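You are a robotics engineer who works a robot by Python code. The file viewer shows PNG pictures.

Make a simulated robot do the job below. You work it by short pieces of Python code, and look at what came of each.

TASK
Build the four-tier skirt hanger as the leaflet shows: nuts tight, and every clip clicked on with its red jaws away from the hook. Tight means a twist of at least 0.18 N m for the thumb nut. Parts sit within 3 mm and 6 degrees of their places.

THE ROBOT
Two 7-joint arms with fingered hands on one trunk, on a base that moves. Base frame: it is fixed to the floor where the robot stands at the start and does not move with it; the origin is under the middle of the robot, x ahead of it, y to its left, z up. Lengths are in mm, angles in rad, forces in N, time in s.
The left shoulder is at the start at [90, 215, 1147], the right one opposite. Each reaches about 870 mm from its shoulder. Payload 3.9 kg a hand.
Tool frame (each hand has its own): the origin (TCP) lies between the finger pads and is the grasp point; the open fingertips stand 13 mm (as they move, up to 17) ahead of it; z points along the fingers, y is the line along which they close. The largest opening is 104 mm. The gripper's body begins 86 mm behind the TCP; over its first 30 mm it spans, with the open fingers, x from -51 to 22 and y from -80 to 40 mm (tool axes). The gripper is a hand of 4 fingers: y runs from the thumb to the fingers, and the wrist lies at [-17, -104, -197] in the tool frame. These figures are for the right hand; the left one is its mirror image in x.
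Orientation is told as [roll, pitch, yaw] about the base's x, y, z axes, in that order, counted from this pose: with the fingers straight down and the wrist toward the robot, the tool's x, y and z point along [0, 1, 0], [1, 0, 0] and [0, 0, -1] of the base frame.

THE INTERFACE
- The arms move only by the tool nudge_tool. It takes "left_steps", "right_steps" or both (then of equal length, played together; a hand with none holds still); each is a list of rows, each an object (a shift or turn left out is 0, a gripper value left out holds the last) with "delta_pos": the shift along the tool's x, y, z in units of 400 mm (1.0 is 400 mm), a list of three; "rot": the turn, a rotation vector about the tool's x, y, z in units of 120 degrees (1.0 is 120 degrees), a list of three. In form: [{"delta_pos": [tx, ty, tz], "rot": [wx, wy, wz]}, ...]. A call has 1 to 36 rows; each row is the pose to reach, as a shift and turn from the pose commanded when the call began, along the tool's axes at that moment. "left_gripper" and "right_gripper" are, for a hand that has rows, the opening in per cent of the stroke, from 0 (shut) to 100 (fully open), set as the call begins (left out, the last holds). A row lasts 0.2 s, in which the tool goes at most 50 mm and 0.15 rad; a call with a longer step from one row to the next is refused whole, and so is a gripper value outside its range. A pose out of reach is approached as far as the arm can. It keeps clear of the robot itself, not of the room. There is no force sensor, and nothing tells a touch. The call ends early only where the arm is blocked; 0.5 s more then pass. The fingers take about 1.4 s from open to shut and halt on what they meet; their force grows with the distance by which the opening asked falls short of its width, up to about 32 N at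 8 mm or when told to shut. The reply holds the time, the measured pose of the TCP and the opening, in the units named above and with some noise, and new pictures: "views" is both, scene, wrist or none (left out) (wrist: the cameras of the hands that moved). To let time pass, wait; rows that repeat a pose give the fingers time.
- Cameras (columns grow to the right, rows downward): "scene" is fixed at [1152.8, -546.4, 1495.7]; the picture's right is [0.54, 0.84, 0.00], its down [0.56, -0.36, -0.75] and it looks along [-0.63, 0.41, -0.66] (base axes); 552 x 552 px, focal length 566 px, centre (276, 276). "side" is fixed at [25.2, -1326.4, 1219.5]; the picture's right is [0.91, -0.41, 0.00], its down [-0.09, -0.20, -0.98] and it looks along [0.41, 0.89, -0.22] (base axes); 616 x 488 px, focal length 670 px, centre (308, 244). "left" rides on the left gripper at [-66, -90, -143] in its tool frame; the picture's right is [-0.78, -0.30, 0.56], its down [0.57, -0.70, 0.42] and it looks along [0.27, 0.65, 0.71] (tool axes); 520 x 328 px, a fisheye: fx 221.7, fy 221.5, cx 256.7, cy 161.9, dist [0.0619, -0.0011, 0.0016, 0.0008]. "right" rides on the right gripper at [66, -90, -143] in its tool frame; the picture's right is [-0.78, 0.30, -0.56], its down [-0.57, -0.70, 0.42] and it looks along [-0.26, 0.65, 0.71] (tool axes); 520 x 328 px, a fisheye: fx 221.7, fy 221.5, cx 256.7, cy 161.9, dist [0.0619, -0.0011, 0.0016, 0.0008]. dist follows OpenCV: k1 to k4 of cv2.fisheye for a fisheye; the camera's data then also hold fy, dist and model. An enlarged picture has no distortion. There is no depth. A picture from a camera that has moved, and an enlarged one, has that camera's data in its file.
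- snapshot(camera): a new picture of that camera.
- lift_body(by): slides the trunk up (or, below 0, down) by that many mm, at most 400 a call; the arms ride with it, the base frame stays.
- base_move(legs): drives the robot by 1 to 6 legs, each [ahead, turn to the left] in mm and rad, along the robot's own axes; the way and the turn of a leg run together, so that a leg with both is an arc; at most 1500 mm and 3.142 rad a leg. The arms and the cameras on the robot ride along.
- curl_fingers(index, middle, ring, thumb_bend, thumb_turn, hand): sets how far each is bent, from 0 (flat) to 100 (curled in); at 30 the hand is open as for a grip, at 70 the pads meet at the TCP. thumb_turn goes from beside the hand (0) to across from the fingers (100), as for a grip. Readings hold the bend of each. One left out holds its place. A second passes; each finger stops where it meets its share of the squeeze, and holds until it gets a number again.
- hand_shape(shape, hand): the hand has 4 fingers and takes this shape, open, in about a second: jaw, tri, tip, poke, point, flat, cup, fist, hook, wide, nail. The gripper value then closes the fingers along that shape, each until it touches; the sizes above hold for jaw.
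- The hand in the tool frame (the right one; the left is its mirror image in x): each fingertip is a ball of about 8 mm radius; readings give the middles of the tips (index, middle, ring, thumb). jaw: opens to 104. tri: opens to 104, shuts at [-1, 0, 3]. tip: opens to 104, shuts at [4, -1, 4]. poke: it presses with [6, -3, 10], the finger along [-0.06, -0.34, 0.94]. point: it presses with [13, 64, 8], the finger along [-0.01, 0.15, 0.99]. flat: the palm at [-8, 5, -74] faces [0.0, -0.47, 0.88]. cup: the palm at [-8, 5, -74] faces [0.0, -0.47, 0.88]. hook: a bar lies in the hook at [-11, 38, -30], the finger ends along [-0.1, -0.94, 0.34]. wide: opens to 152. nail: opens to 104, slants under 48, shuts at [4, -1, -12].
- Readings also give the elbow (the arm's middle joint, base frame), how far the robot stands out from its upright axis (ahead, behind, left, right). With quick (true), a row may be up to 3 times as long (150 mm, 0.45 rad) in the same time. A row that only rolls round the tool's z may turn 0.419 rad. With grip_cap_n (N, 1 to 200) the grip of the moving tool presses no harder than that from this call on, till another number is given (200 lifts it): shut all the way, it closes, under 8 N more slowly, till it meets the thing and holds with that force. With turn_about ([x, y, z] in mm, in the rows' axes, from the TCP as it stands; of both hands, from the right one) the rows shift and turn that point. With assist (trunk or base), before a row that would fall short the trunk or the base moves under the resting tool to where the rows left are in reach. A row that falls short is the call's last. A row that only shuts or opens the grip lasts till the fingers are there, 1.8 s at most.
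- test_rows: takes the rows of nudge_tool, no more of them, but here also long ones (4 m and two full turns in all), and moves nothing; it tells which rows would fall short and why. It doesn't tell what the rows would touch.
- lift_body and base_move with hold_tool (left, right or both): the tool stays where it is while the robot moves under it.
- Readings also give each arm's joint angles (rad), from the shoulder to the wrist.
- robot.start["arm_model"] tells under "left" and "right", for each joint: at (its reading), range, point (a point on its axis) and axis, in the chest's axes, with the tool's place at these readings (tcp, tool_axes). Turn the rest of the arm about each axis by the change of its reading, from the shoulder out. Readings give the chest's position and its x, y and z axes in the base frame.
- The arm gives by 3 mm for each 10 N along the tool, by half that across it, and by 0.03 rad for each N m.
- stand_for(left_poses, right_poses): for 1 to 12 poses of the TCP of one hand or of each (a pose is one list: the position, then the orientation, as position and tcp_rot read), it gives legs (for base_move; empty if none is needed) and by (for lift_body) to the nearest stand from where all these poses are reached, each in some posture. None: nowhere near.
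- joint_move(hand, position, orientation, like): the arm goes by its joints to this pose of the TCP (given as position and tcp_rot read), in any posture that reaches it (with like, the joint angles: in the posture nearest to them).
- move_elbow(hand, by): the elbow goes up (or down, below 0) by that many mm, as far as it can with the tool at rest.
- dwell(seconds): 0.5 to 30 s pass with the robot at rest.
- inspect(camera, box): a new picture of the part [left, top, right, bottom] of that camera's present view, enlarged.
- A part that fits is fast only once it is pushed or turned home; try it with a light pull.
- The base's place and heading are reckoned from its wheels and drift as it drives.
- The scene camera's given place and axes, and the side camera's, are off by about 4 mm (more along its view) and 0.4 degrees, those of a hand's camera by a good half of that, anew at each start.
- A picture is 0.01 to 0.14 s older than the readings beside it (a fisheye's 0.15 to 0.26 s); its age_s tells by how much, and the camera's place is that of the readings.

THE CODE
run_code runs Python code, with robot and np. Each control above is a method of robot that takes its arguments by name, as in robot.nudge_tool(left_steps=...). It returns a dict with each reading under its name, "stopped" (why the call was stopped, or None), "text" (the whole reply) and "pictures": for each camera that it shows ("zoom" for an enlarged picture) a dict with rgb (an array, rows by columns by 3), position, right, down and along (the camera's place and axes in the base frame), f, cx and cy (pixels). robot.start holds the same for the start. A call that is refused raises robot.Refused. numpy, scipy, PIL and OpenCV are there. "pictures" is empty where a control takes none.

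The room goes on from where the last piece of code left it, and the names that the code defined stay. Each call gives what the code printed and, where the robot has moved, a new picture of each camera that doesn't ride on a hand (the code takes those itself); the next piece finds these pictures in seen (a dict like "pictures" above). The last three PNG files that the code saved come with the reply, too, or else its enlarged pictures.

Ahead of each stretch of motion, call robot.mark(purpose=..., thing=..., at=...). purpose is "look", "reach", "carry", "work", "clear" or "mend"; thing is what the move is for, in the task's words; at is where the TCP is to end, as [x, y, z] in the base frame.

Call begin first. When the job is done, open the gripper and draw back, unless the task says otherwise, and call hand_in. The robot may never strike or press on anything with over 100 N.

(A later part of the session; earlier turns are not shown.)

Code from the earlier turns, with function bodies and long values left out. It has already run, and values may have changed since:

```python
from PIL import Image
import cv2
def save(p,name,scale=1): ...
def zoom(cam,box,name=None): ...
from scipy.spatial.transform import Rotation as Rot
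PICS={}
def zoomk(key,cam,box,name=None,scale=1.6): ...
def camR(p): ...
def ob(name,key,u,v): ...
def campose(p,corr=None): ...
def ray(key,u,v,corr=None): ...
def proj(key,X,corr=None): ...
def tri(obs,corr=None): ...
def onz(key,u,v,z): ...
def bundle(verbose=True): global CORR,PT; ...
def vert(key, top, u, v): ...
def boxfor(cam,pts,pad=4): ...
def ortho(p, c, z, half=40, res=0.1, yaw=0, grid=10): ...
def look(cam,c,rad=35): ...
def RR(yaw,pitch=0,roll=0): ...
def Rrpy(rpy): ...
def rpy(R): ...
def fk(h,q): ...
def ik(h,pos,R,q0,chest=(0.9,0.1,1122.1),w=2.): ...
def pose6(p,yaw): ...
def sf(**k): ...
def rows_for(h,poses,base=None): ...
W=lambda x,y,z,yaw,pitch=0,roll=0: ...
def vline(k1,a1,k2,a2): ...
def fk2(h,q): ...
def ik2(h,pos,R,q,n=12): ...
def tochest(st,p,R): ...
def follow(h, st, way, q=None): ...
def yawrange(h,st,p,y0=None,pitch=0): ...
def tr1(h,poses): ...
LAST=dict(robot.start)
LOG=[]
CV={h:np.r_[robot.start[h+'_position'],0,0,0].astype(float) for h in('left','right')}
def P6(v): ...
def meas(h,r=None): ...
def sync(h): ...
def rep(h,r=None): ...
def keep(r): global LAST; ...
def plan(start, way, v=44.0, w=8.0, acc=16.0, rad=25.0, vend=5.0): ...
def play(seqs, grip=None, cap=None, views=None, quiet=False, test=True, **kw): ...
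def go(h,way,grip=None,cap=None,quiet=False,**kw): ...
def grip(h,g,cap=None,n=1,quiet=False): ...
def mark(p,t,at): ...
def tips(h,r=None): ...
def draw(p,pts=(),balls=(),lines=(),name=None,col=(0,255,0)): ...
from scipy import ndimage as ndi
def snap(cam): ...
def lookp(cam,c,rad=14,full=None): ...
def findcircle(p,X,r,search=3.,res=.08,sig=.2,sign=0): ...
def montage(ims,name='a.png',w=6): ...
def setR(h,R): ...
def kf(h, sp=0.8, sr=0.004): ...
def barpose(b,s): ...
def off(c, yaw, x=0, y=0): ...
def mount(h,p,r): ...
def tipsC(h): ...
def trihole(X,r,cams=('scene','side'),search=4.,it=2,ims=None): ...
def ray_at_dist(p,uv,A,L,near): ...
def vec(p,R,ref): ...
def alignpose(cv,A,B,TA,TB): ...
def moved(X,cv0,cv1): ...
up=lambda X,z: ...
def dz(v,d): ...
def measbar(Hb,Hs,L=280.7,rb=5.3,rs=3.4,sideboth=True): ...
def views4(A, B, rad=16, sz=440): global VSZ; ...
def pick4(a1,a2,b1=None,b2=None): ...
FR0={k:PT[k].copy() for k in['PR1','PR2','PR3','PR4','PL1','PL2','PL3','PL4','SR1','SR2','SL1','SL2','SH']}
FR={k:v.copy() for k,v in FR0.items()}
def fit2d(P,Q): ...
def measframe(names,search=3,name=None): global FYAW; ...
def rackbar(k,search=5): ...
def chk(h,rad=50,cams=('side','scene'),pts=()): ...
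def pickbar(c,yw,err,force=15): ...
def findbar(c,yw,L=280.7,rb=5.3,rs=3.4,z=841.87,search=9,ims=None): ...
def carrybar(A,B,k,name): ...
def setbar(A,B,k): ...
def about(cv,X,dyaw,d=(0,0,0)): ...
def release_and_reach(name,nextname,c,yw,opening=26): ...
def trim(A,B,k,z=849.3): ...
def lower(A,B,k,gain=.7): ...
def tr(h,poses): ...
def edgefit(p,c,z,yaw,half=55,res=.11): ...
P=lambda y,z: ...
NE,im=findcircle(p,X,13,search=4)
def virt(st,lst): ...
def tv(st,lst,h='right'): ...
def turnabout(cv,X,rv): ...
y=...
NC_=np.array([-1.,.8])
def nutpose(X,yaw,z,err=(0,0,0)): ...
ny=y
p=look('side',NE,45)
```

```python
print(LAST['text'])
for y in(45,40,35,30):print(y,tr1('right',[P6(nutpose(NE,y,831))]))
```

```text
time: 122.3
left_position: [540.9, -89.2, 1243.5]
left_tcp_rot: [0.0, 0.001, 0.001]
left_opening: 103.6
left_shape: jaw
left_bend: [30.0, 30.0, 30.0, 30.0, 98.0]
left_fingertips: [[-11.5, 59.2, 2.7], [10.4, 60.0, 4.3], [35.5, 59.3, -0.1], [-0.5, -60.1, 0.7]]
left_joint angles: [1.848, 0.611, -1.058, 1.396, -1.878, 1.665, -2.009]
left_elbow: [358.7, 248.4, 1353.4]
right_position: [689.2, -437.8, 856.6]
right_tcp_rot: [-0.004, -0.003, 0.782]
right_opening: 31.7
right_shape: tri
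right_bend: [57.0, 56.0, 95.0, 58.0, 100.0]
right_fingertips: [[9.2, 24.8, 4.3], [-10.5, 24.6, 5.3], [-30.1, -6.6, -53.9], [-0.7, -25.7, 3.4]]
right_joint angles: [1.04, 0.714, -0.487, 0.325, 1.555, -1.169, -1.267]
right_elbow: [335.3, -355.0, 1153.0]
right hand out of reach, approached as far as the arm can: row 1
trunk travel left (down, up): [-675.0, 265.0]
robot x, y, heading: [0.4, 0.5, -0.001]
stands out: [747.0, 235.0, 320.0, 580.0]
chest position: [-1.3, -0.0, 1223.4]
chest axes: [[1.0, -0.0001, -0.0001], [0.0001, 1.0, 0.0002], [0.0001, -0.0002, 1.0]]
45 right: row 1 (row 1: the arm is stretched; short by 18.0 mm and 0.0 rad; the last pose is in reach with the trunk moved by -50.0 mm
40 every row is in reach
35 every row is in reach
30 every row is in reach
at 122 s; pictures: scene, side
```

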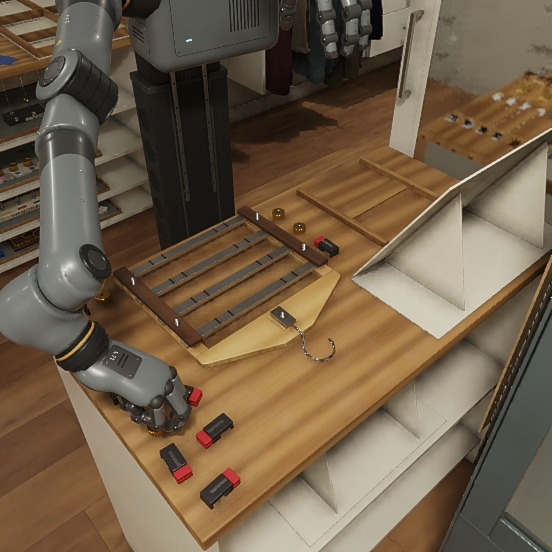

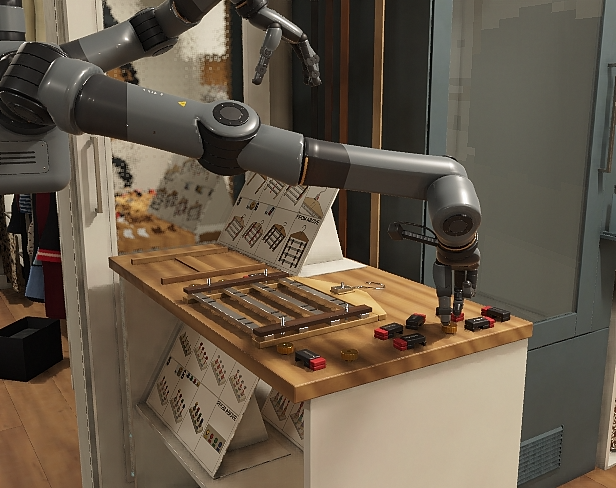

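```python
print([l for l in LOG[-2]['text'].split('\n') if 'reach' in l or 'short' in l])
ny=40;X=NE+[-.6,.3,0]
go('right',[(nutpose(X,ny,843,(-1,1,1)),8)],w=4)
chk('right',rad=45,cams=('side',),pts=[NE])
p=lookp('right',NE,45);p['scale']=1.1;draw(p,pts=[NE],balls=tips('right'),name='b.png');
```

```text
[]
right t 124.2 meas [ 689.7  -437.8   844.8    40.28    0.11   -0.11] err [-2.75  2.56  2.8   0.28  0.11 -0.11] open 31.7 stopped None
   tips [[9.2, 24.8, 4.3], [-10.5, 24.6, 5.3], [-30.1, -6.6, -53.9], [-0.7, -25.7, 3.4]] bend [57.0, 56.0, 95.0, 58.0, 100.0] q [0.909, 0.796, -0.56, 0.585, 1.599, -1.079, -1.063] elbow [307.2, -380.8, 1129.7] chest [-0.0, -0.4, 1220.8]
at 124 s; pictures: scene, side, a.png, b.png
```

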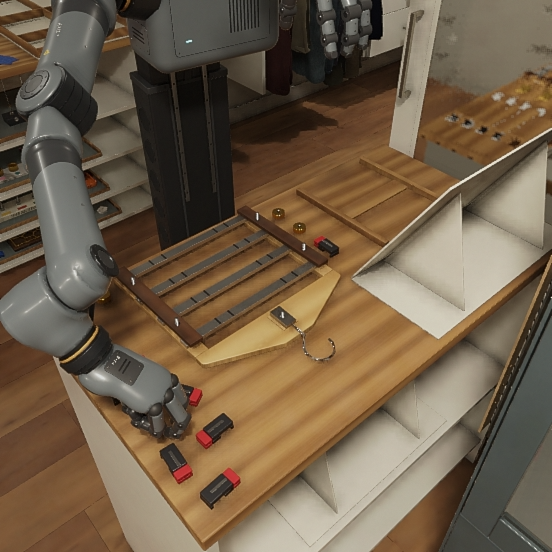

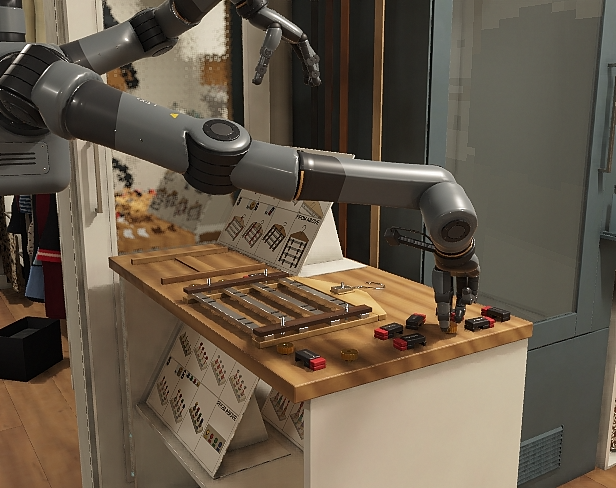

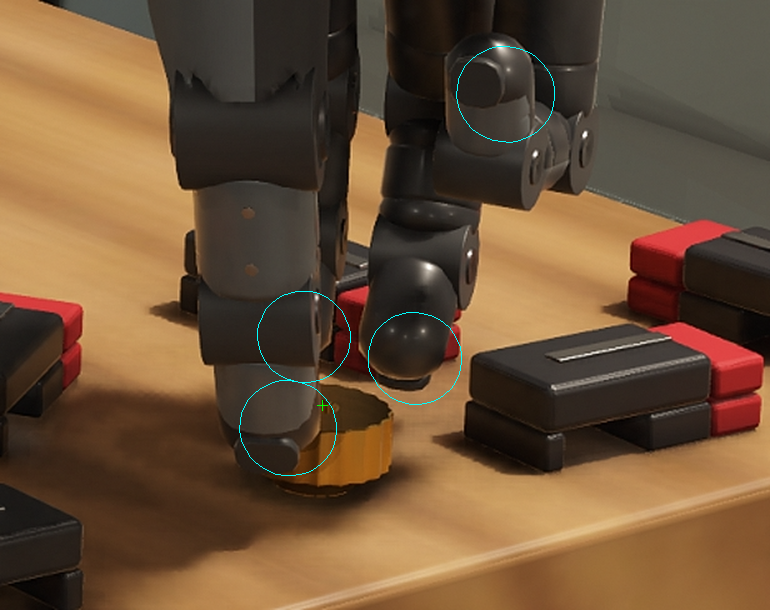

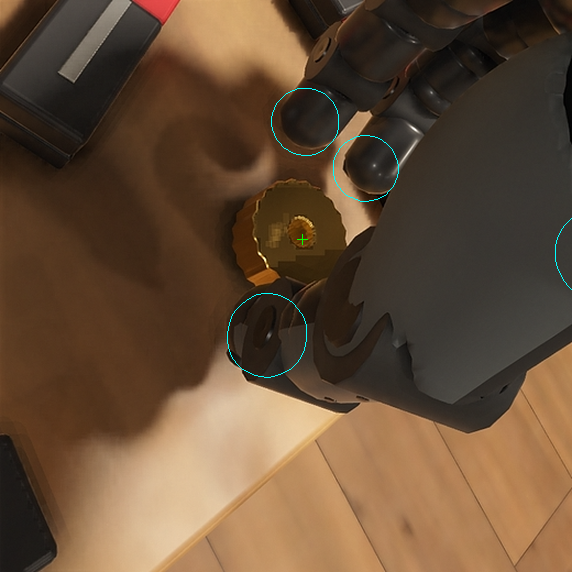

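```python
CV['right'][:3]+=[-1,1.5,2]   # the commanded pose was re-anchored by the trunk call
go('right',[(CV['right']+[.8,-1.1,-10.2,0,0,0],4)],vend=3,quiet=True)
grip('right',0,cap=12)
chk('right',rad=40,cams=('side',),pts=[NE])
p=lookp('right',NE,35);p['scale']=1.1;PICS['hr']=p;draw(p,pts=[NE],balls=tips('right'),name='b.png');
```

```text
right t 127.0 meas [ 689.3  -440.3   833.8    39.88    0.06   -0.06] err [-2.95 -0.34  0.   -0.12  0.06 -0.06] open 19.1 stopped None
   tips [[7.9, 16.1, 3.8], [-11.0, 15.8, 3.8], [-30.1, -7.1, -60.3], [0.5, -19.1, 1.2]] bend [63.0, 64.0, 99.0, 61.0, 100.0] q [0.972, 0.724, -0.525, 0.403, 1.574, -1.077, -1.162] elbow [324.3, -358.4, 1138.3] chest [1.1, -0.3, 1223.0]
at 127 s; pictures: scene, side, a.png, b.png
```

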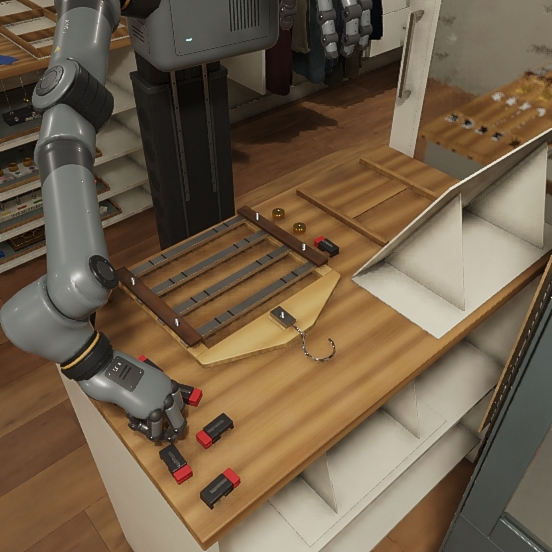

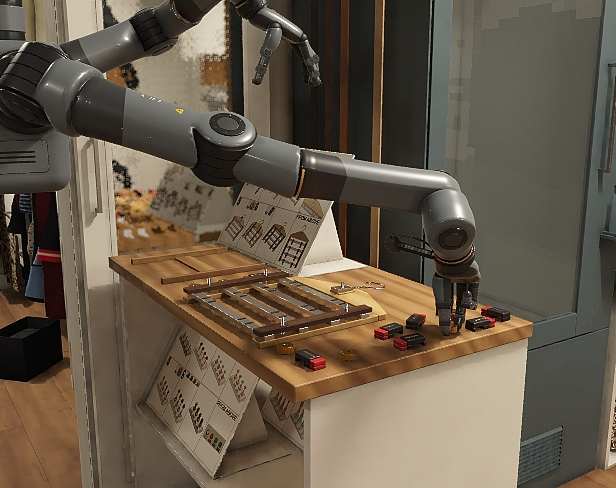

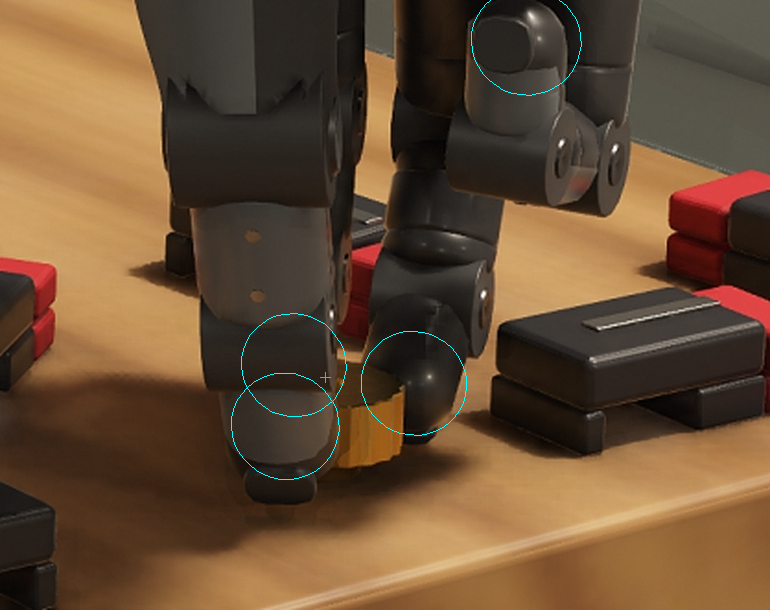

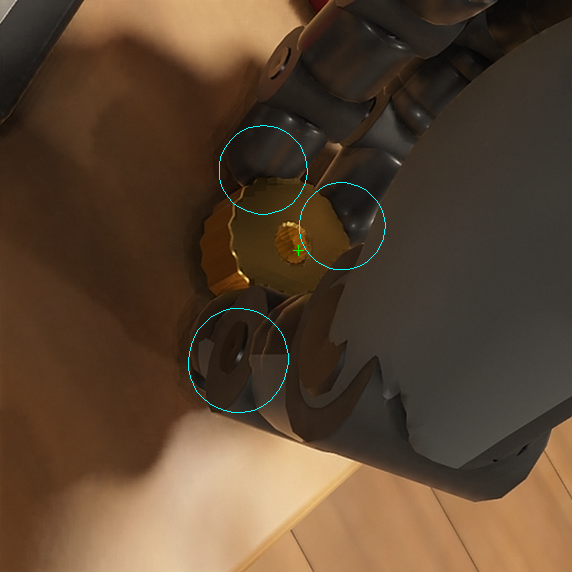

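```python
measframe(['SR2','SL2','SH'],search=1.5);
c0=CV['right'].copy();SHp=FR['SH']
t=nutpose(SHp,110,869.5)
mark('carry','thumb nut',dz(t,-8))
go('right',[(dz(c0,16),8),(dz(c0,48),30),dz(t,14),(t,8)],rad=18)
def nutviews(S,z,h='right',rad=24,sz=420):
    X=up(S,z);views4(X,X,rad=rad,sz=sz);im=np.array(Image.open('a.png'))[:sz]
    p=lookp(h,X,22);p['scale']=sz/p['rgb'].shape[0];PICS['hr']=p
    im2=np.array(draw(p,pts=[X,S]))[:sz,:sz]
    Image.fromarray(np.hstack([im,im2])).save('a.png')
nutviews(SHp,869)
```

```text
frame yaw 9.02 moved [-0.35 -0.12  0.  ] [-0.37 -0.08  0.  ] used ['SR2', 'SL2', 'SH'] [0.07 0.19 0.13]
right t 130.8 meas [ 615.6  -183.9   869.    109.72    0.29    0.06] err [-3.81  0.21 -0.5  -0.28  0.29  0.06] open 19.5 stopped None
   tips [[7.9, 16.1, 3.8], [-11.0, 15.8, 3.8], [-30.2, -4.3, -64.0], [0.5, -19.1, 1.2]] bend [64.0, 64.0, 100.0, 61.0, 100.0] q [0.908, 0.627, -0.665, 1.061, 1.625, -1.574, -1.51] elbow [319.9, -336.2, 1104.1] chest [0.3, -0.3, 1223.2]
at 131 s; pictures: scene, side, a.png
```

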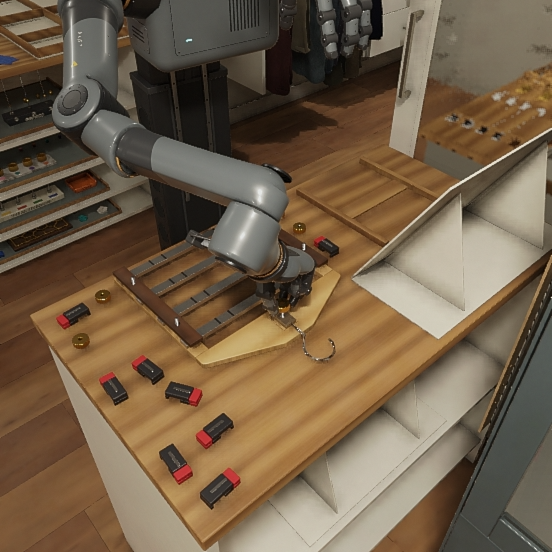

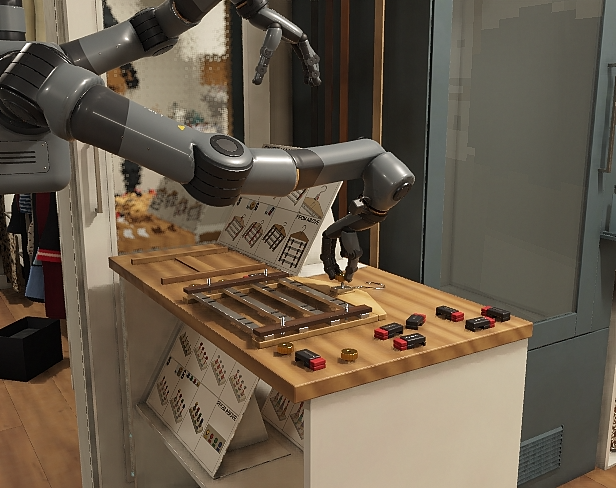

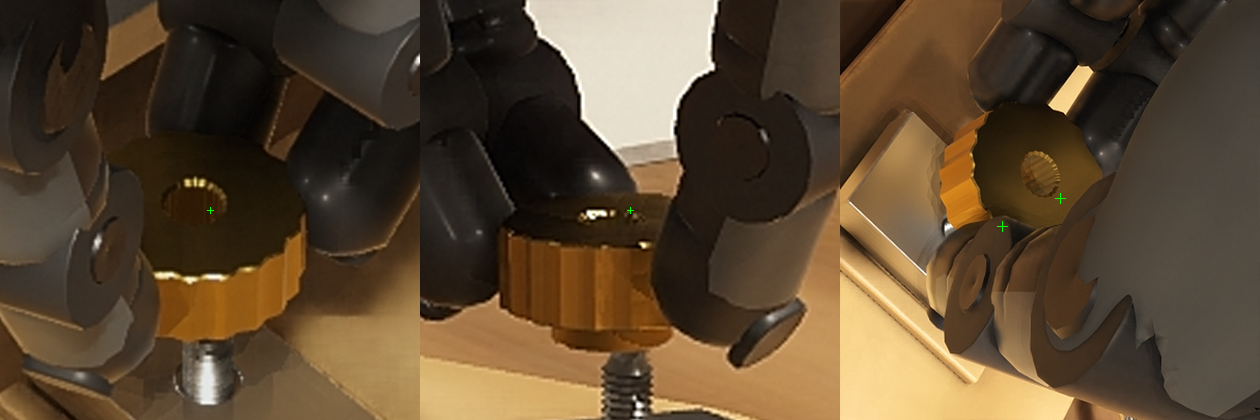

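```python
N=pick4((194,200),(611,217));print(N-SHp)
c0=CV['right'].copy();t=c0+np.r_[SHp[:2]-N[:2],0,0,0,0]
go('right',[(dz(t,-1),2),(dz(t,-6.5),2)],rad=.5,vend=1.5)
nutviews(SHp,N[2]-6.5)
```

```text
A [ 617.41 -183.44  868.6 ] [0.03 0.03]
[-2.67 -0.42 16.87]
right t 132.3 meas [ 618.9  -184.9   863.2   109.72    0.29    0.  ] err [-3.18 -1.21  0.2  -0.28  0.29  0.  ] open 19.5 stopped None
   tips [[7.9, 16.1, 3.8], [-11.0, 15.8, 3.8], [-30.2, -4.3, -64.0], [0.5, -19.1, 1.2]] bend [64.0, 64.0, 100.0, 61.0, 100.0] q [0.92, 0.607, -0.67, 1.018, 1.618, -1.569, -1.532] elbow [323.7, -331.6, 1105.2] chest [0.4, -0.1, 1223.1]
at 132 s; pictures: scene, side, a.png
```

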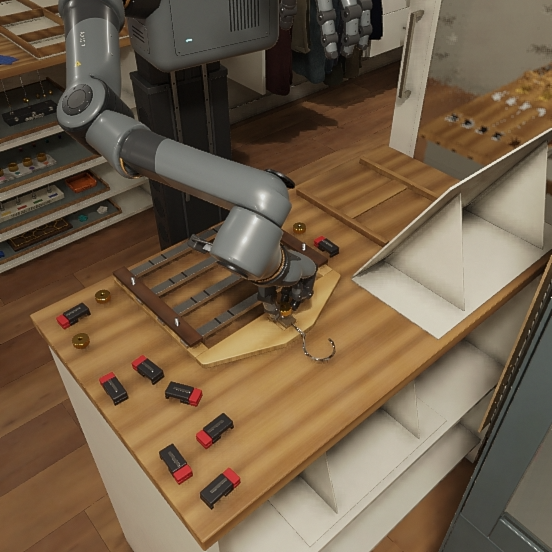

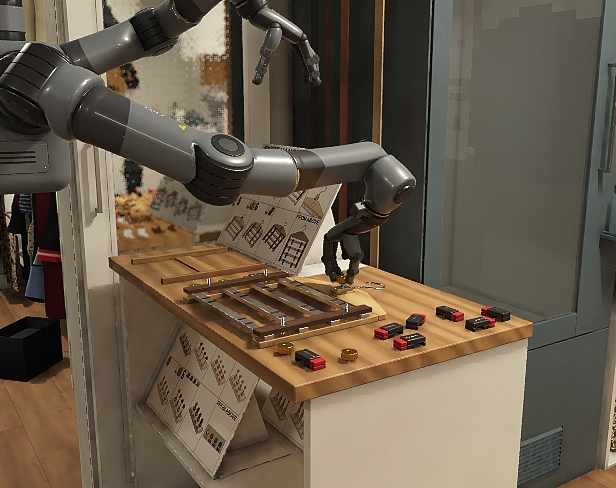

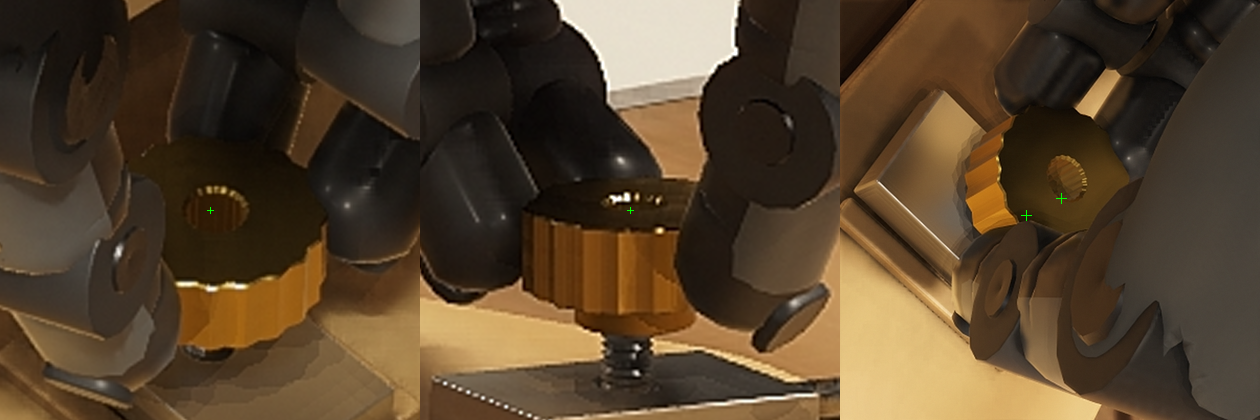

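```python
N=pick4((215,208),(632,201));print(N-SHp)
MP=np.array([66.3,-90.5,-143.5]);MR=camR(PICS['r1'])@Rrpy(robot.start['right_tcp_rot'])  # camera in the tool frame
def toolpt(p,u,v,zt):
    q=dict(p);q['position']=MP;q['right'],q['down'],q['along']=MR
    o,d=ray(q,u,v);return o+d*(zt-o[2])/d[2]
print('nut in tool',toolpt(PICS['hr'],1066-840,177,.3),toolpt(PICS['hr'],1066-840,177,1.3))
def ease(n):
    s=np.linspace(0,1,n+1)[1:]
    v=np.minimum(1,np.minimum((np.arange(n)+1)/2.5,(n-np.arange(n))/2.5));return np.cumsum(v)/v.sum()
def stroke(h,ax_xy,y1,dzs,rate=14,press=0):
    c0=CV[h].copy();d=y1-c0[3];n=int(np.ceil(abs(d)/rate+1.3))
    return [about(c0,np.r_[ax_xy[:2],0],d*s,(0,0,dzs*s)) for s in ease(n)]
```

```text
A [ 620.61 -182.68  862.9 ] [0.15 0.15]
[ 0.54  0.34 11.17]
nut in tool [-0.11  2.6   0.3 ] [-0.57  3.25  1.3 ]
at 132 s; pictures: none, as the robot has not moved
```

```python
NC_=np.array([-.3,1.8])
c0=CV['right'].copy();AX=off(c0,c0[3],*NC_)
mark('work','thumb nut',c0)
s=stroke('right',AX,-50,-1.0)
s=[dz(x,-1.2) for x in s]
play({'right':[dz(c0,-1.2)]+s})
nutviews(SHp,862)
```

```text
right t 135.7 meas [ 618.1  -180.1   861.6   -50.02   -0.57    0.23] err [-2.72  0.22  0.8  -0.02 -0.57  0.23] open 18.3 stopped None
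   tips [[7.9, 16.1, 3.8], [-11.0, 15.8, 3.8], [-30.2, -4.3, -64.0], [0.1, -19.4, 2.6]] bend [64.0, 64.0, 100.0, 62.0, 100.0] q [0.518, 0.342, -0.637, 1.524, -0.077, -1.707, 1.513] elbow [242.0, -290.0, 994.1] chest [0.5, -0.3, 1222.8]
at 136 s; pictures: scene, side, a.png
```

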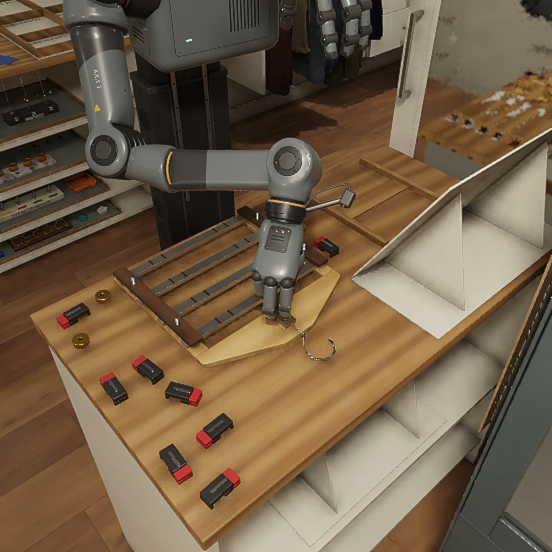

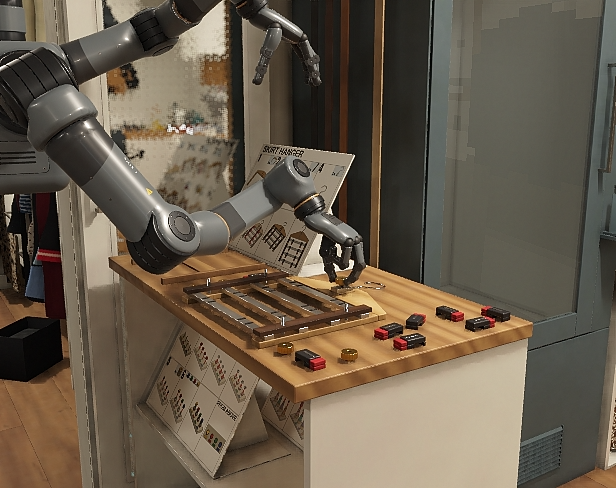

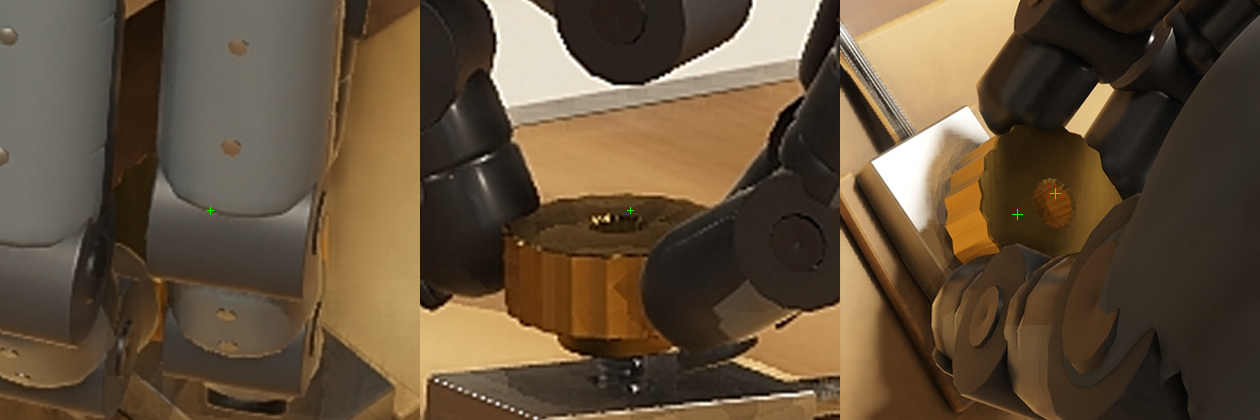

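```python
c0=CV['right'].copy()
s=stroke('right',AX,115,0,rate=20)
play({'right':[c0]+s},grip=33)
nutviews(SHp,861)
measframe(['SR2','SL2','SR1','SL1'],search=2.5,name='b.png');
```

```text
right t 139.2 meas [ 619.1  -184.2   861.2   115.28   -0.06   -0.06] err [-3.13 -0.55  0.4   0.28 -0.06 -0.06] open 35.0 stopped None
   tips [[8.8, 26.2, 4.4], [-11.0, 24.7, 4.0], [-30.4, -7.1, -52.8], [-0.6, -25.6, 3.3]] bend [56.0, 57.0, 95.0, 56.0, 100.0] q [0.986, 0.592, -0.747, 0.923, 1.681, -1.597, -1.648] elbow [333.9, -322.0, 1118.4] chest [-0.6, 0.1, 1220.4]
frame yaw 9.14 moved [-0.5   0.65  0.  ] [-0.13  0.17  0.  ] used ['SR2', 'SL2', 'SR1'] [0.09 0.11 0.07]
at 139 s; pictures: scene, side, a.png, b.png
```

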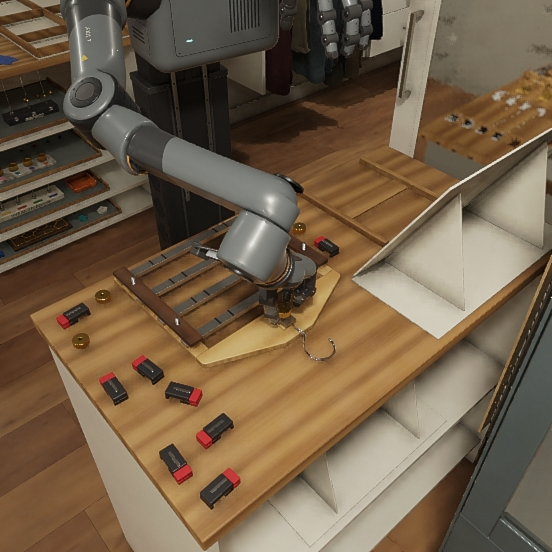

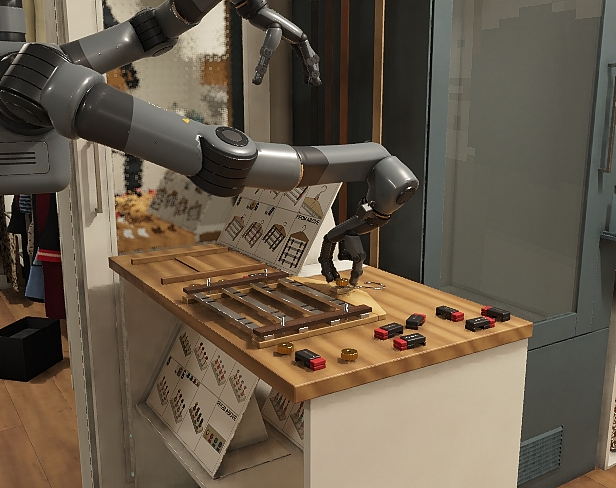

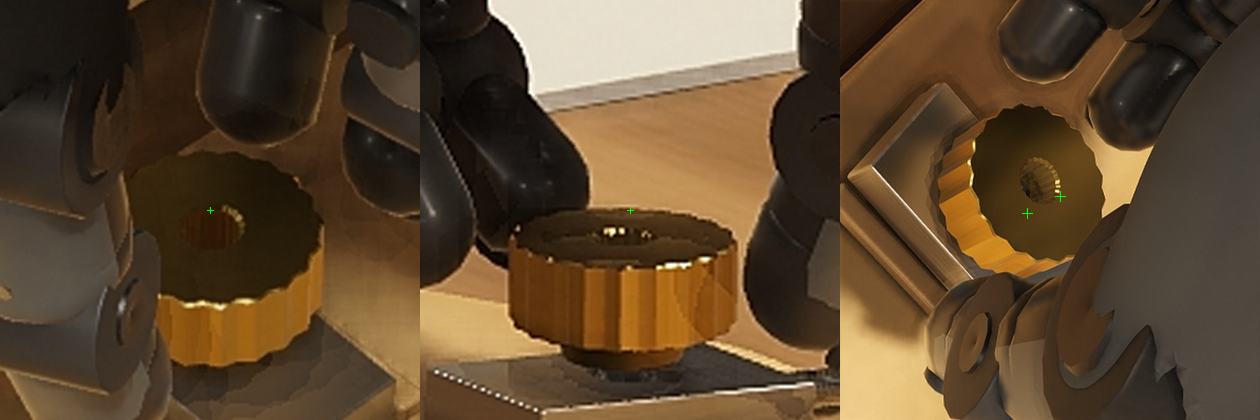

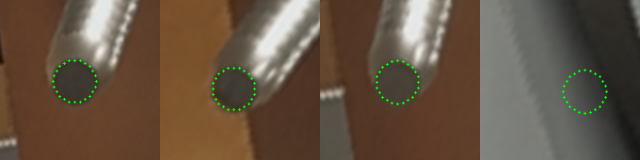

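```python
N=pick4((211,227),(624,236));print(N-FR['SH'])
def cycle(h,AX,yhi,ylo,zg,dzs,cap=12,back=True,opening=33,quiet=True):
    c0=CV[h].copy();c0[2]=zg
    play({h:[c0]},0,cap,quiet=True,test=False)
    play({h:stroke(h,AX,ylo,dzs)},quiet=quiet);r=LAST;e=meas(h)-CV[h]
    if back: play({h:[CV[h]]+stroke(h,AX,yhi,0,rate=20)},grip=opening,quiet=quiet)
    print('stroke end err',e,'open',r[h+'_opening'],'t',LAST['time'])
go('right',[(dz(CV['right'],-2.5),3)],quiet=True)
cycle('right',AX,115,-55,CV['right'][2],-.6)
nutviews(FR['SH'],858)
```

```text
A [ 619.65 -182.55  857.79] [0.09 0.09]
[ 0.08 -0.19  6.06]
stroke end err [-2.26 -0.15  0.2   0.05 -0.34  0.4 ] open 16.1 t 148.0
at 148 s; pictures: scene, side, a.png
```

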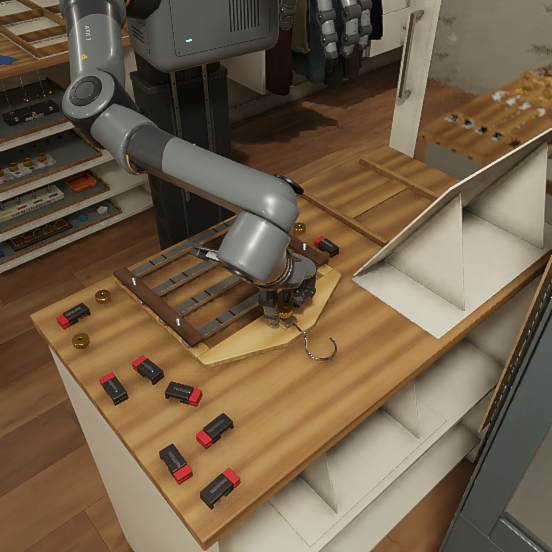

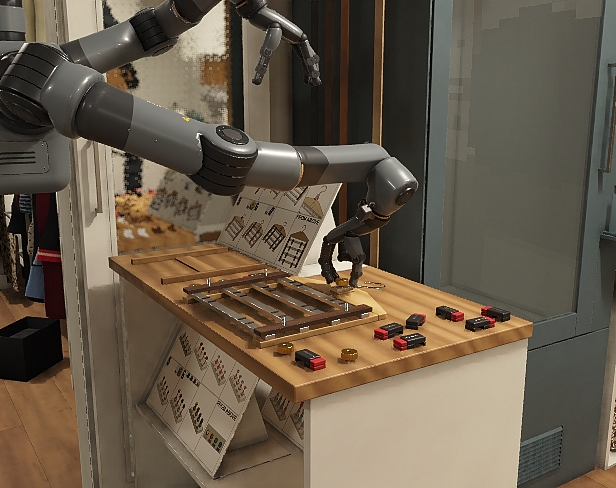

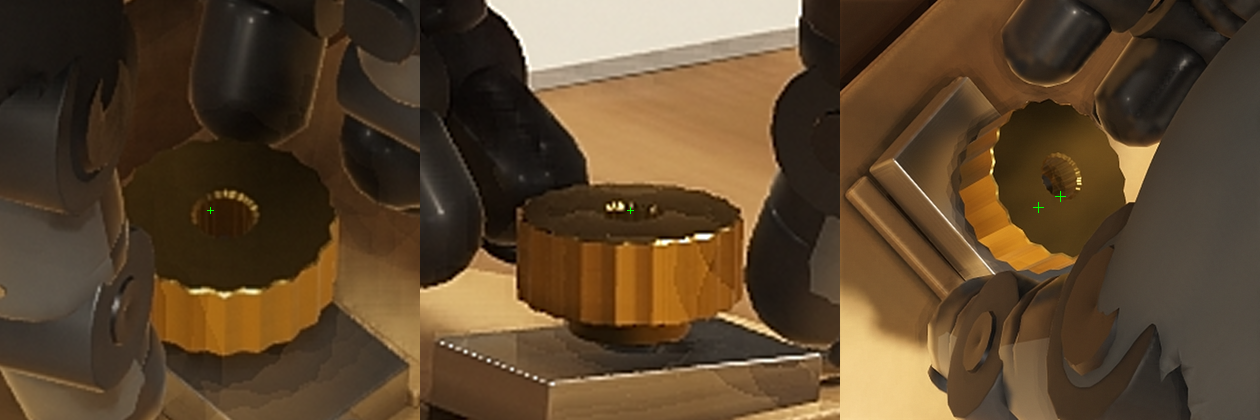

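```python
N=pick4((225,213),(630,210));print(N-FR['SH'])
measframe(['SR2','SL2','SR1'],search=2.5);print(N-FR['SH'])
def nutz(S,z0,name=None):
    # height of a nut's top from the scene camera, with the stud's place known
    X=up(S,z0);p=lookp('scene',X,22);Y,im=findcircle(p,X,3.7,search=3);Y2,im2=findcircle(p,X,12.8,search=3)
    out=[]
    for y in(Y,Y2):
        o,d=ray(p,*proj(p,y));t=((S[:2]-o[:2])@d[:2])/(d[:2]@d[:2]);Q=o+t*d;out.append((round(Q[2],2),round(float(np.cross(d[:2]/np.linalg.norm(d[:2]),Q[:2]-S[:2])),2)))
    if name:montage([im,im2],name)
    return out
print(nutz(FR['SH'],857.5,'b.png'))
save(look('side',up(FR['SH'],850),25),'a.png',1.4)
```

```text
A [ 620.41 -180.84  857.47] [0.06 0.06]
[0.84 1.52 5.74]
frame yaw 9.4 moved [0.85 1.64 0.  ] [1.67 0.58 0.  ] used ['SR2', 'SL2', 'SR1'] [0.08 0.13 0.05]
[-0.01 -0.13  5.74]
[(np.float64(857.12), -0.22), (np.float64(856.65), 0.36)]
at 148 s; pictures: b.png, a.png
```

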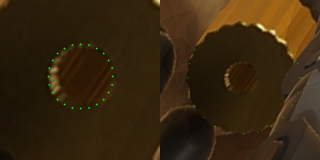

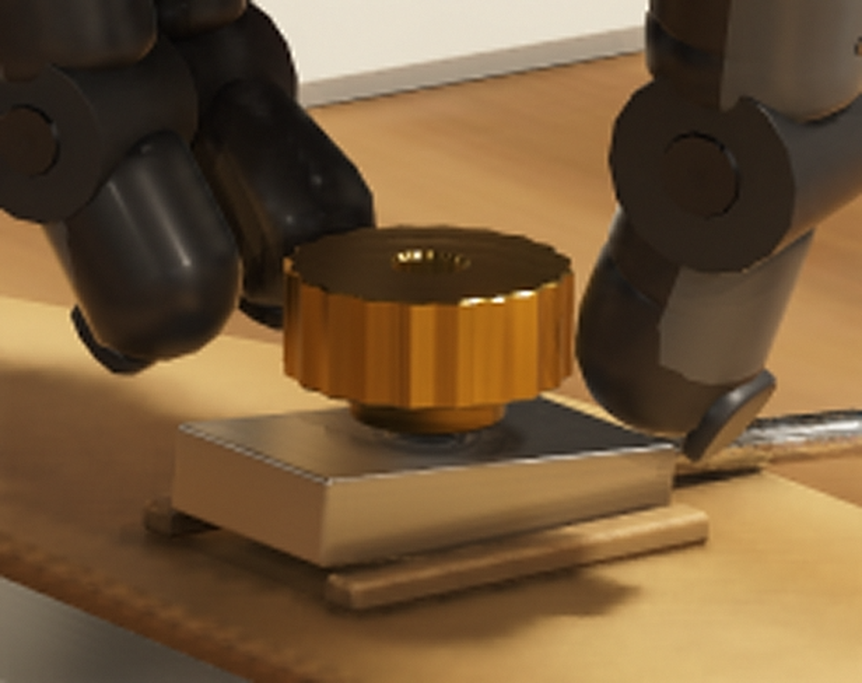

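```python
def cycle(h,AX,yhi,ylo,dzs,cap=12,back=True,opening=33,rate=18):
    play({h:[CV[h]]},0,cap,quiet=True,test=False)
    play({h:stroke(h,AX,ylo,dzs,rate=rate)},quiet=True);r=LAST;e=meas(h)-CV[h]
    if back: play({h:[CV[h]]+stroke(h,AX,yhi,0,rate=22)},grip=opening,quiet=True)
    print('stroke end err',e,'open',r[h+'_opening'],'elbow',r[h+'_elbow'],'q',r[h+'_joint angles'],'t',LAST['time'])
for i in range(3):
    cycle('right',AX,122,-60,-.5)
    measframe(['SR2','SL2','SR1'],search=2.5);print(nutz(FR['SH'],856.5))
nutviews(FR['SH'],856)
```

```text
Traceback (most recent call last):
  File "code86", line 8, in <module>
    cycle('right',AX,122,-60,-.5)
    ~~~~~^^^^^^^^^^^^^^^^^^^^^^^^
  File "code86", line 5, in cycle
    if back: play({h:[CV[h]]+stroke(h,AX,yhi,0,rate=22)},grip=opening,quiet=True)
             ~~~~^^^^^^^^^^^^^^^^^^^^^^^^^^^^^^^^^^^^^^^^^^^^^^^^^^^^^^^^^^^^^^^^
  File "code21", line 53, in play
    if 'fall short' in t: raise RuntimeError(t)
                          ^^^^^^^^^^^^^^^^^^^^^
RuntimeError: right hand would fall short: row 11 (row 11: joint 7 at its end (1 is at the shoulder); short by 2.0 mm and 1.553 rad; another posture of the arm reaches the last pose; with assist the robot looks for a place from which the rows are in reach)
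right fingertips at the last pose, as now bent (base frame): [[605.0, -174.0, 853.0], [621.0, -164.0, 853.0], [647.0, -171.0, 922.0], [629.0, -198.0, 854.0]]
at 152 s; pictures: scene, side
```

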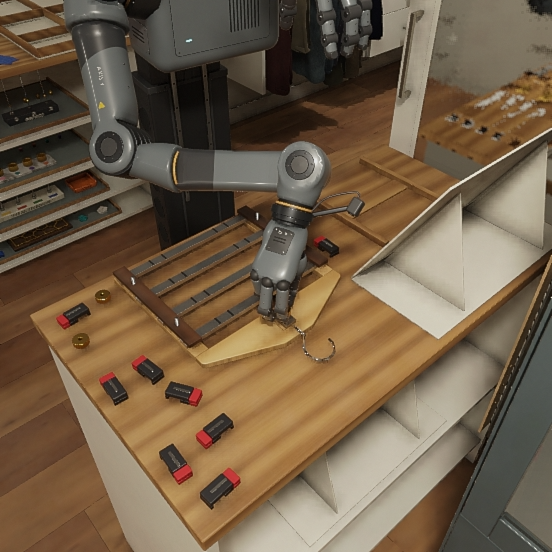

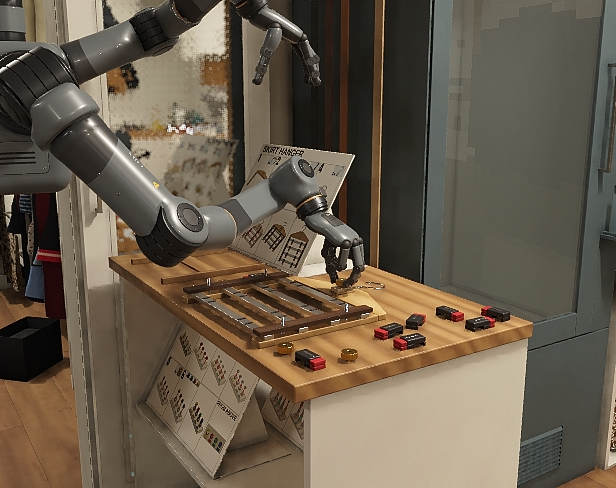

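```python
def rows_for(h,poses,base=None):
    p0,Rc=P6(CV[h]) if base is None else base
    out=[];prev=np.zeros(3)
    for p,R in poses:
        rv=Rot.from_matrix(Rc.T@R).as_rotvec();a=np.linalg.norm(rv)
        if a>1e-6:
            alt=rv*(a-2*np.pi)/a
            if np.linalg.norm(alt-prev)<np.linalg.norm(rv-prev):rv=alt
        prev=rv
        out.append({'delta_pos':[float(x) for x in Rc.T@(np.array(p)-p0)/400],'rot':[float(x) for x in rv/np.radians(120)]})
    return out
rep('right')
for y in(-70,-80,-90):print(y,tr1('right',[P6(about(CV['right'],np.r_[AX,0],y+60))]))
play({'right':[CV['right']]+stroke('right',AX,125,0,rate=22)},grip=33)
measframe(['SR2','SL2','SR1'],search=2.5);print(nutz(FR['SH'],856.5))
for i in range(2):
    cycle('right',AX,125,-60,-.5)
    measframe(['SR2','SL2','SR1'],search=2.5);print(nutz(FR['SH'],856.))
nutviews(FR['SH'],856)
```

```text
right t 152.3 meas [ 619.9  -182.    857.2   -59.93   -0.06    0.17] err [-1.2  -1.81  0.    0.07 -0.06  0.17] open 18.2 stopped None
   tips [[7.7, 16.0, 3.9], [-12.0, 16.5, 4.6], [-30.1, -4.2, -65.1], [0.0, -18.0, 3.0]] bend [63.0, 64.0, 100.0, 63.0, 100.0] q [0.583, 0.337, -0.679, 1.452, -0.021, -1.794, 1.688] elbow [259.4, -284.5, 1001.7] chest [0.8, 0.5, 1222.0]
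-70 every row is in reach
-80 every row is in reach
-90 every row is in reach
right t 155.8 meas [ 620.6  -183.3   858.4   125.13    0.17   -0.06] err [-1.93  0.24  1.2   0.13  0.17 -0.06] open 34.1 stopped None
   tips [[9.3, 24.6, 3.9], [-11.3, 24.1, 3.2], [-29.6, -6.5, -53.9], [0.5, -26.2, 2.8]] bend [57.0, 57.0, 95.0, 57.0, 100.0] q [1.084, 0.52, -0.836, 0.747, 1.71, -1.672, -1.852] elbow [351.2, -293.9, 1133.9] chest [0.1, -0.7, 1221.3]
frame yaw 9.04 moved [ 1.12 -2.52  0.  ] [-0.03 -1.04  0.  ] used ['SR2', 'SL2', 'SR1'] [1.81 1.08 1.78]
[(np.float64(858.53), 0.48), (np.float64(858.03), 1.12)]
stroke end err [-4.8  -1.31  1.6   0.07 -0.17  0.29] open 17.2 elbow [265.3, -290.5, 1012.6] q [0.597, 0.375, -0.723, 1.468, 0.03, -1.798, 1.733] t 163.4
frame yaw 9.4 moved [-0.84  3.01  0.  ] [0.29 1.55 0.  ] used ['SR2', 'SL2', 'SR1'] [0.14 0.16 0.07]
[(np.float64(856.34), -0.01), (np.float64(856.25), 0.44)]
stroke end err [-1.    0.99  0.2  -0.05 -0.29  0.4 ] open 18.5 elbow [267.3, -296.1, 1016.1] q [0.621, 0.403, -0.761, 1.468, 0.075, -1.794, 1.77] t 171.2
frame yaw 9.4 moved [ 1.05 -1.71  0.  ] [ 1.06 -1.73  0.  ] used ['SR2', 'SL2', 'SR1'] [1.59 0.73 1.46]
[(np.float64(855.9), 0.36), (np.float64(856.29), 0.95)]
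at 171 s; pictures: scene, side, a.png
```

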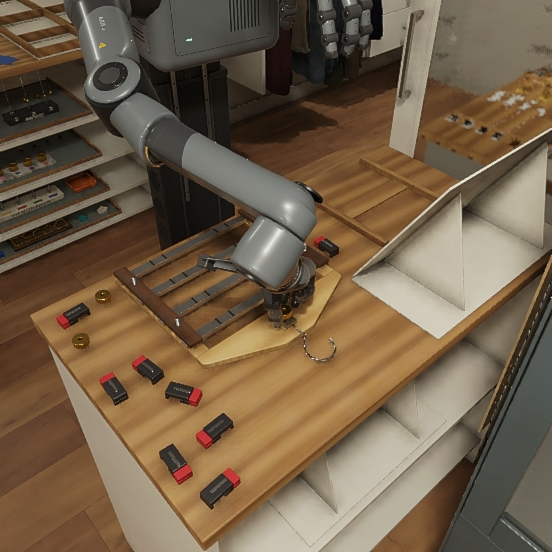

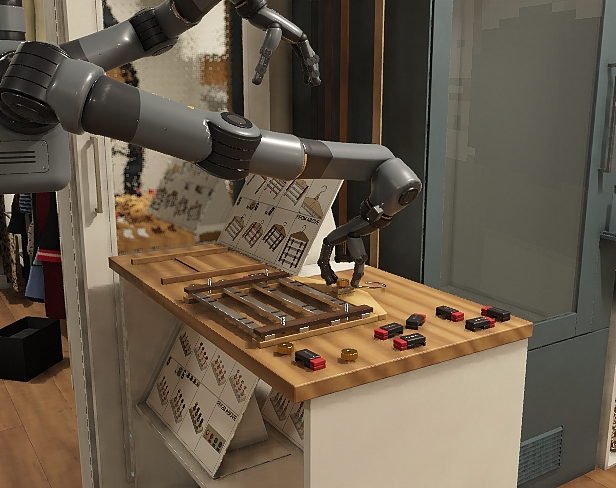

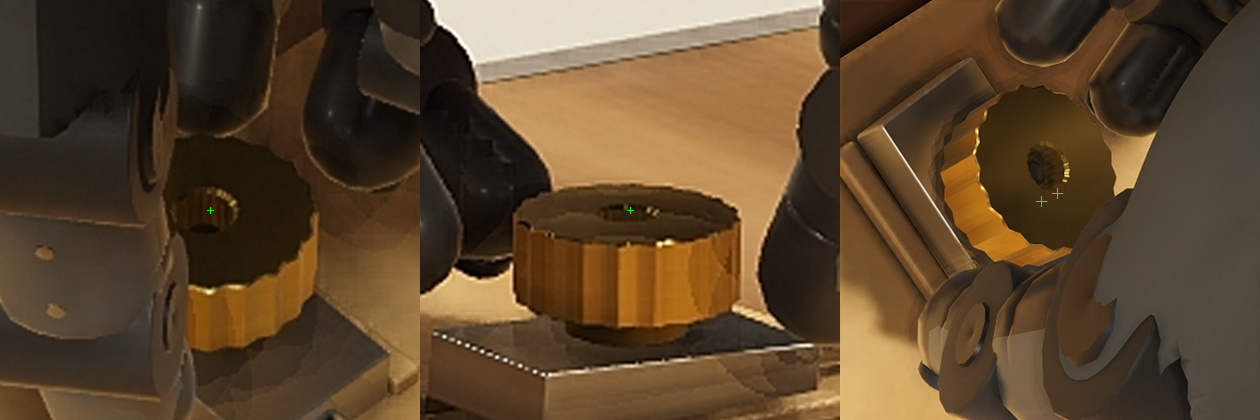

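```python
def findstud(p,X,search=3.,res=.08,r=1.8):
    half=r+search+2.5
    im=ortho(p,X,X[2],half=half,res=res,grid=0);g=np.log(im.astype(float).mean(-1)+25)
    n=im.shape[0];yy,xx=np.mgrid[-40:41,-40:41]*res;rr=np.hypot(xx,yy)
    disc=(rr<r-.35).astype(float);disc/=disc.sum()
    m=cv2.filter2D(g,-1,disc);v=np.sqrt(np.maximum(cv2.filter2D(g*g,-1,disc)-m*m,0))
    gy=ndi.gaussian_filter(g,.2/res,order=(1,0));gx=ndi.gaussian_filter(g,.2/res,order=(0,1))
    k=int(search/res);c0=n//2;S=np.zeros((2*k+1,2*k+1))
    for a in np.linspace(0,2*np.pi,48,endpoint=False):
        dx,dy=np.cos(a),np.sin(a);G=gx*dx+gy*dy;G=np.sign(G)*np.sqrt(abs(G))
        i,j=int(round(c0+dy*r/res)),int(round(c0+dx*r/res));S+=G[i-k:i+k+1,j-k:j+k+1]/48
    S-=1.0*v[c0-k:c0+k+1,c0-k:c0+k+1]
    S=ndi.gaussian_filter(S,1.5);i,j=np.unravel_index(S.argmax(),S.shape);i+=c0-k;j+=c0-k
    Y=np.array([X[0]+half-(i+.5)*res,X[1]+half-(j+.5)*res,X[2]]);im=im.copy()
    for a in np.linspace(0,2*np.pi,24,endpoint=False): cv2.circle(im,(int(round(j+np.cos(a)*r/res)),int(round(i+np.sin(a)*r/res))),1,(0,255,0),-1)
    return Y,cv2.resize(im,(160,160),interpolation=cv2.INTER_AREA)
def measframe(names,search=3.5,name=None):
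    global FYAW
    ims=[];Q=[];full=snap('scene')
    for n in names:
        p=lookp('scene',FR[n],full=full);Y,im=findstud(p,FR[n],search=search);ims.append(im);Q.append(Y)
    ok=list(range(len(names)))
    while True:
        R,t,th=fit2d([FR0[names[i]] for i in ok],[Q[i] for i in ok])
        e=np.array([np.linalg.norm(R@FR0[names[i]][:2]+t-Q[i][:2]) for i in ok])
        if e.max()<.6 or len(ok)<=3:break
        ok.pop(int(e.argmax()))
    if name:montage(ims,name)
    if e.max()>.6: print('frame fit failed',e);return ims
    old=FR['SH'].copy(),FR['PR1'].copy()
    for k in FR0: FR[k]=np.r_[R@FR0[k][:2]+t,FR0[k][2]]
    FYAW=9.14+np.degrees(th)
    print('frame yaw',round(FYAW,2),'moved',FR['SH']-old[0],FR['PR1']-old[1],'used',[names[i] for i in ok],e)
    return ims
measframe(['SR2','SL2','SR1','SL1'],name='b.png');print(nutz(FR['SH'],856.))
for i in range(3):
    cycle('right',AX,125,-82,-.5)
    measframe(['SR2','SL2','SR1','SL1']);print(nutz(FR['SH'],855.))
nutviews(FR['SH'],854)
```

```text
frame yaw 8.98 moved [-0.57 -0.33  0.  ] [-1.88  1.37  0.  ] used ['SR2', 'SL2', 'SR1'] [0.14 0.12 0.08]
[(np.float64(855.68), -0.17), (np.float64(855.66), 0.32)]
stroke end err [-2.99  0.07  0.7   0.24 -0.23  0.06] open 18.0 elbow [291.1, -258.5, 1028.2] q [0.721, 0.293, -0.738, 1.267, 0.129, -1.962, 2.059] t 179.4
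frame yaw 9.17 moved [-1.07  1.57  0.  ] [-0.49  0.81  0.  ] used ['SR2', 'SL2', 'SR1'] [0.03 0.1  0.13]
[(np.float64(855.37), -0.18), (np.float64(855.49), 0.51)]
stroke end err [-2.19  0.47 -0.1   0.12  0.06  0.06] open 18.7 elbow [296.7, -269.1, 1032.7] q [0.742, 0.333, -0.787, 1.285, 0.206, -1.96, 2.1] t 187.7
frame yaw 9.13 moved [ 0.48 -0.2   0.  ] [ 0.34 -0.03  0.  ] used ['SR2', 'SL2', 'SR1'] [0.1  0.12 0.04]
[(np.float64(854.64), -0.1), (np.float64(854.24), 0.52)]
stroke end err [-2.19  1.47 -1.    0.07  0.    0.4 ] open 18.8 elbow [297.4, -274.4, 1037.3] q [0.754, 0.354, -0.82, 1.293, 0.244, -1.955, 2.133] t 196.1
frame fit failed [0.27 0.62 0.76]
[(np.float64(855.7), -0.53), (np.float64(855.48), 0.11)]
at 196 s; pictures: scene, side, b.png, a.png
```

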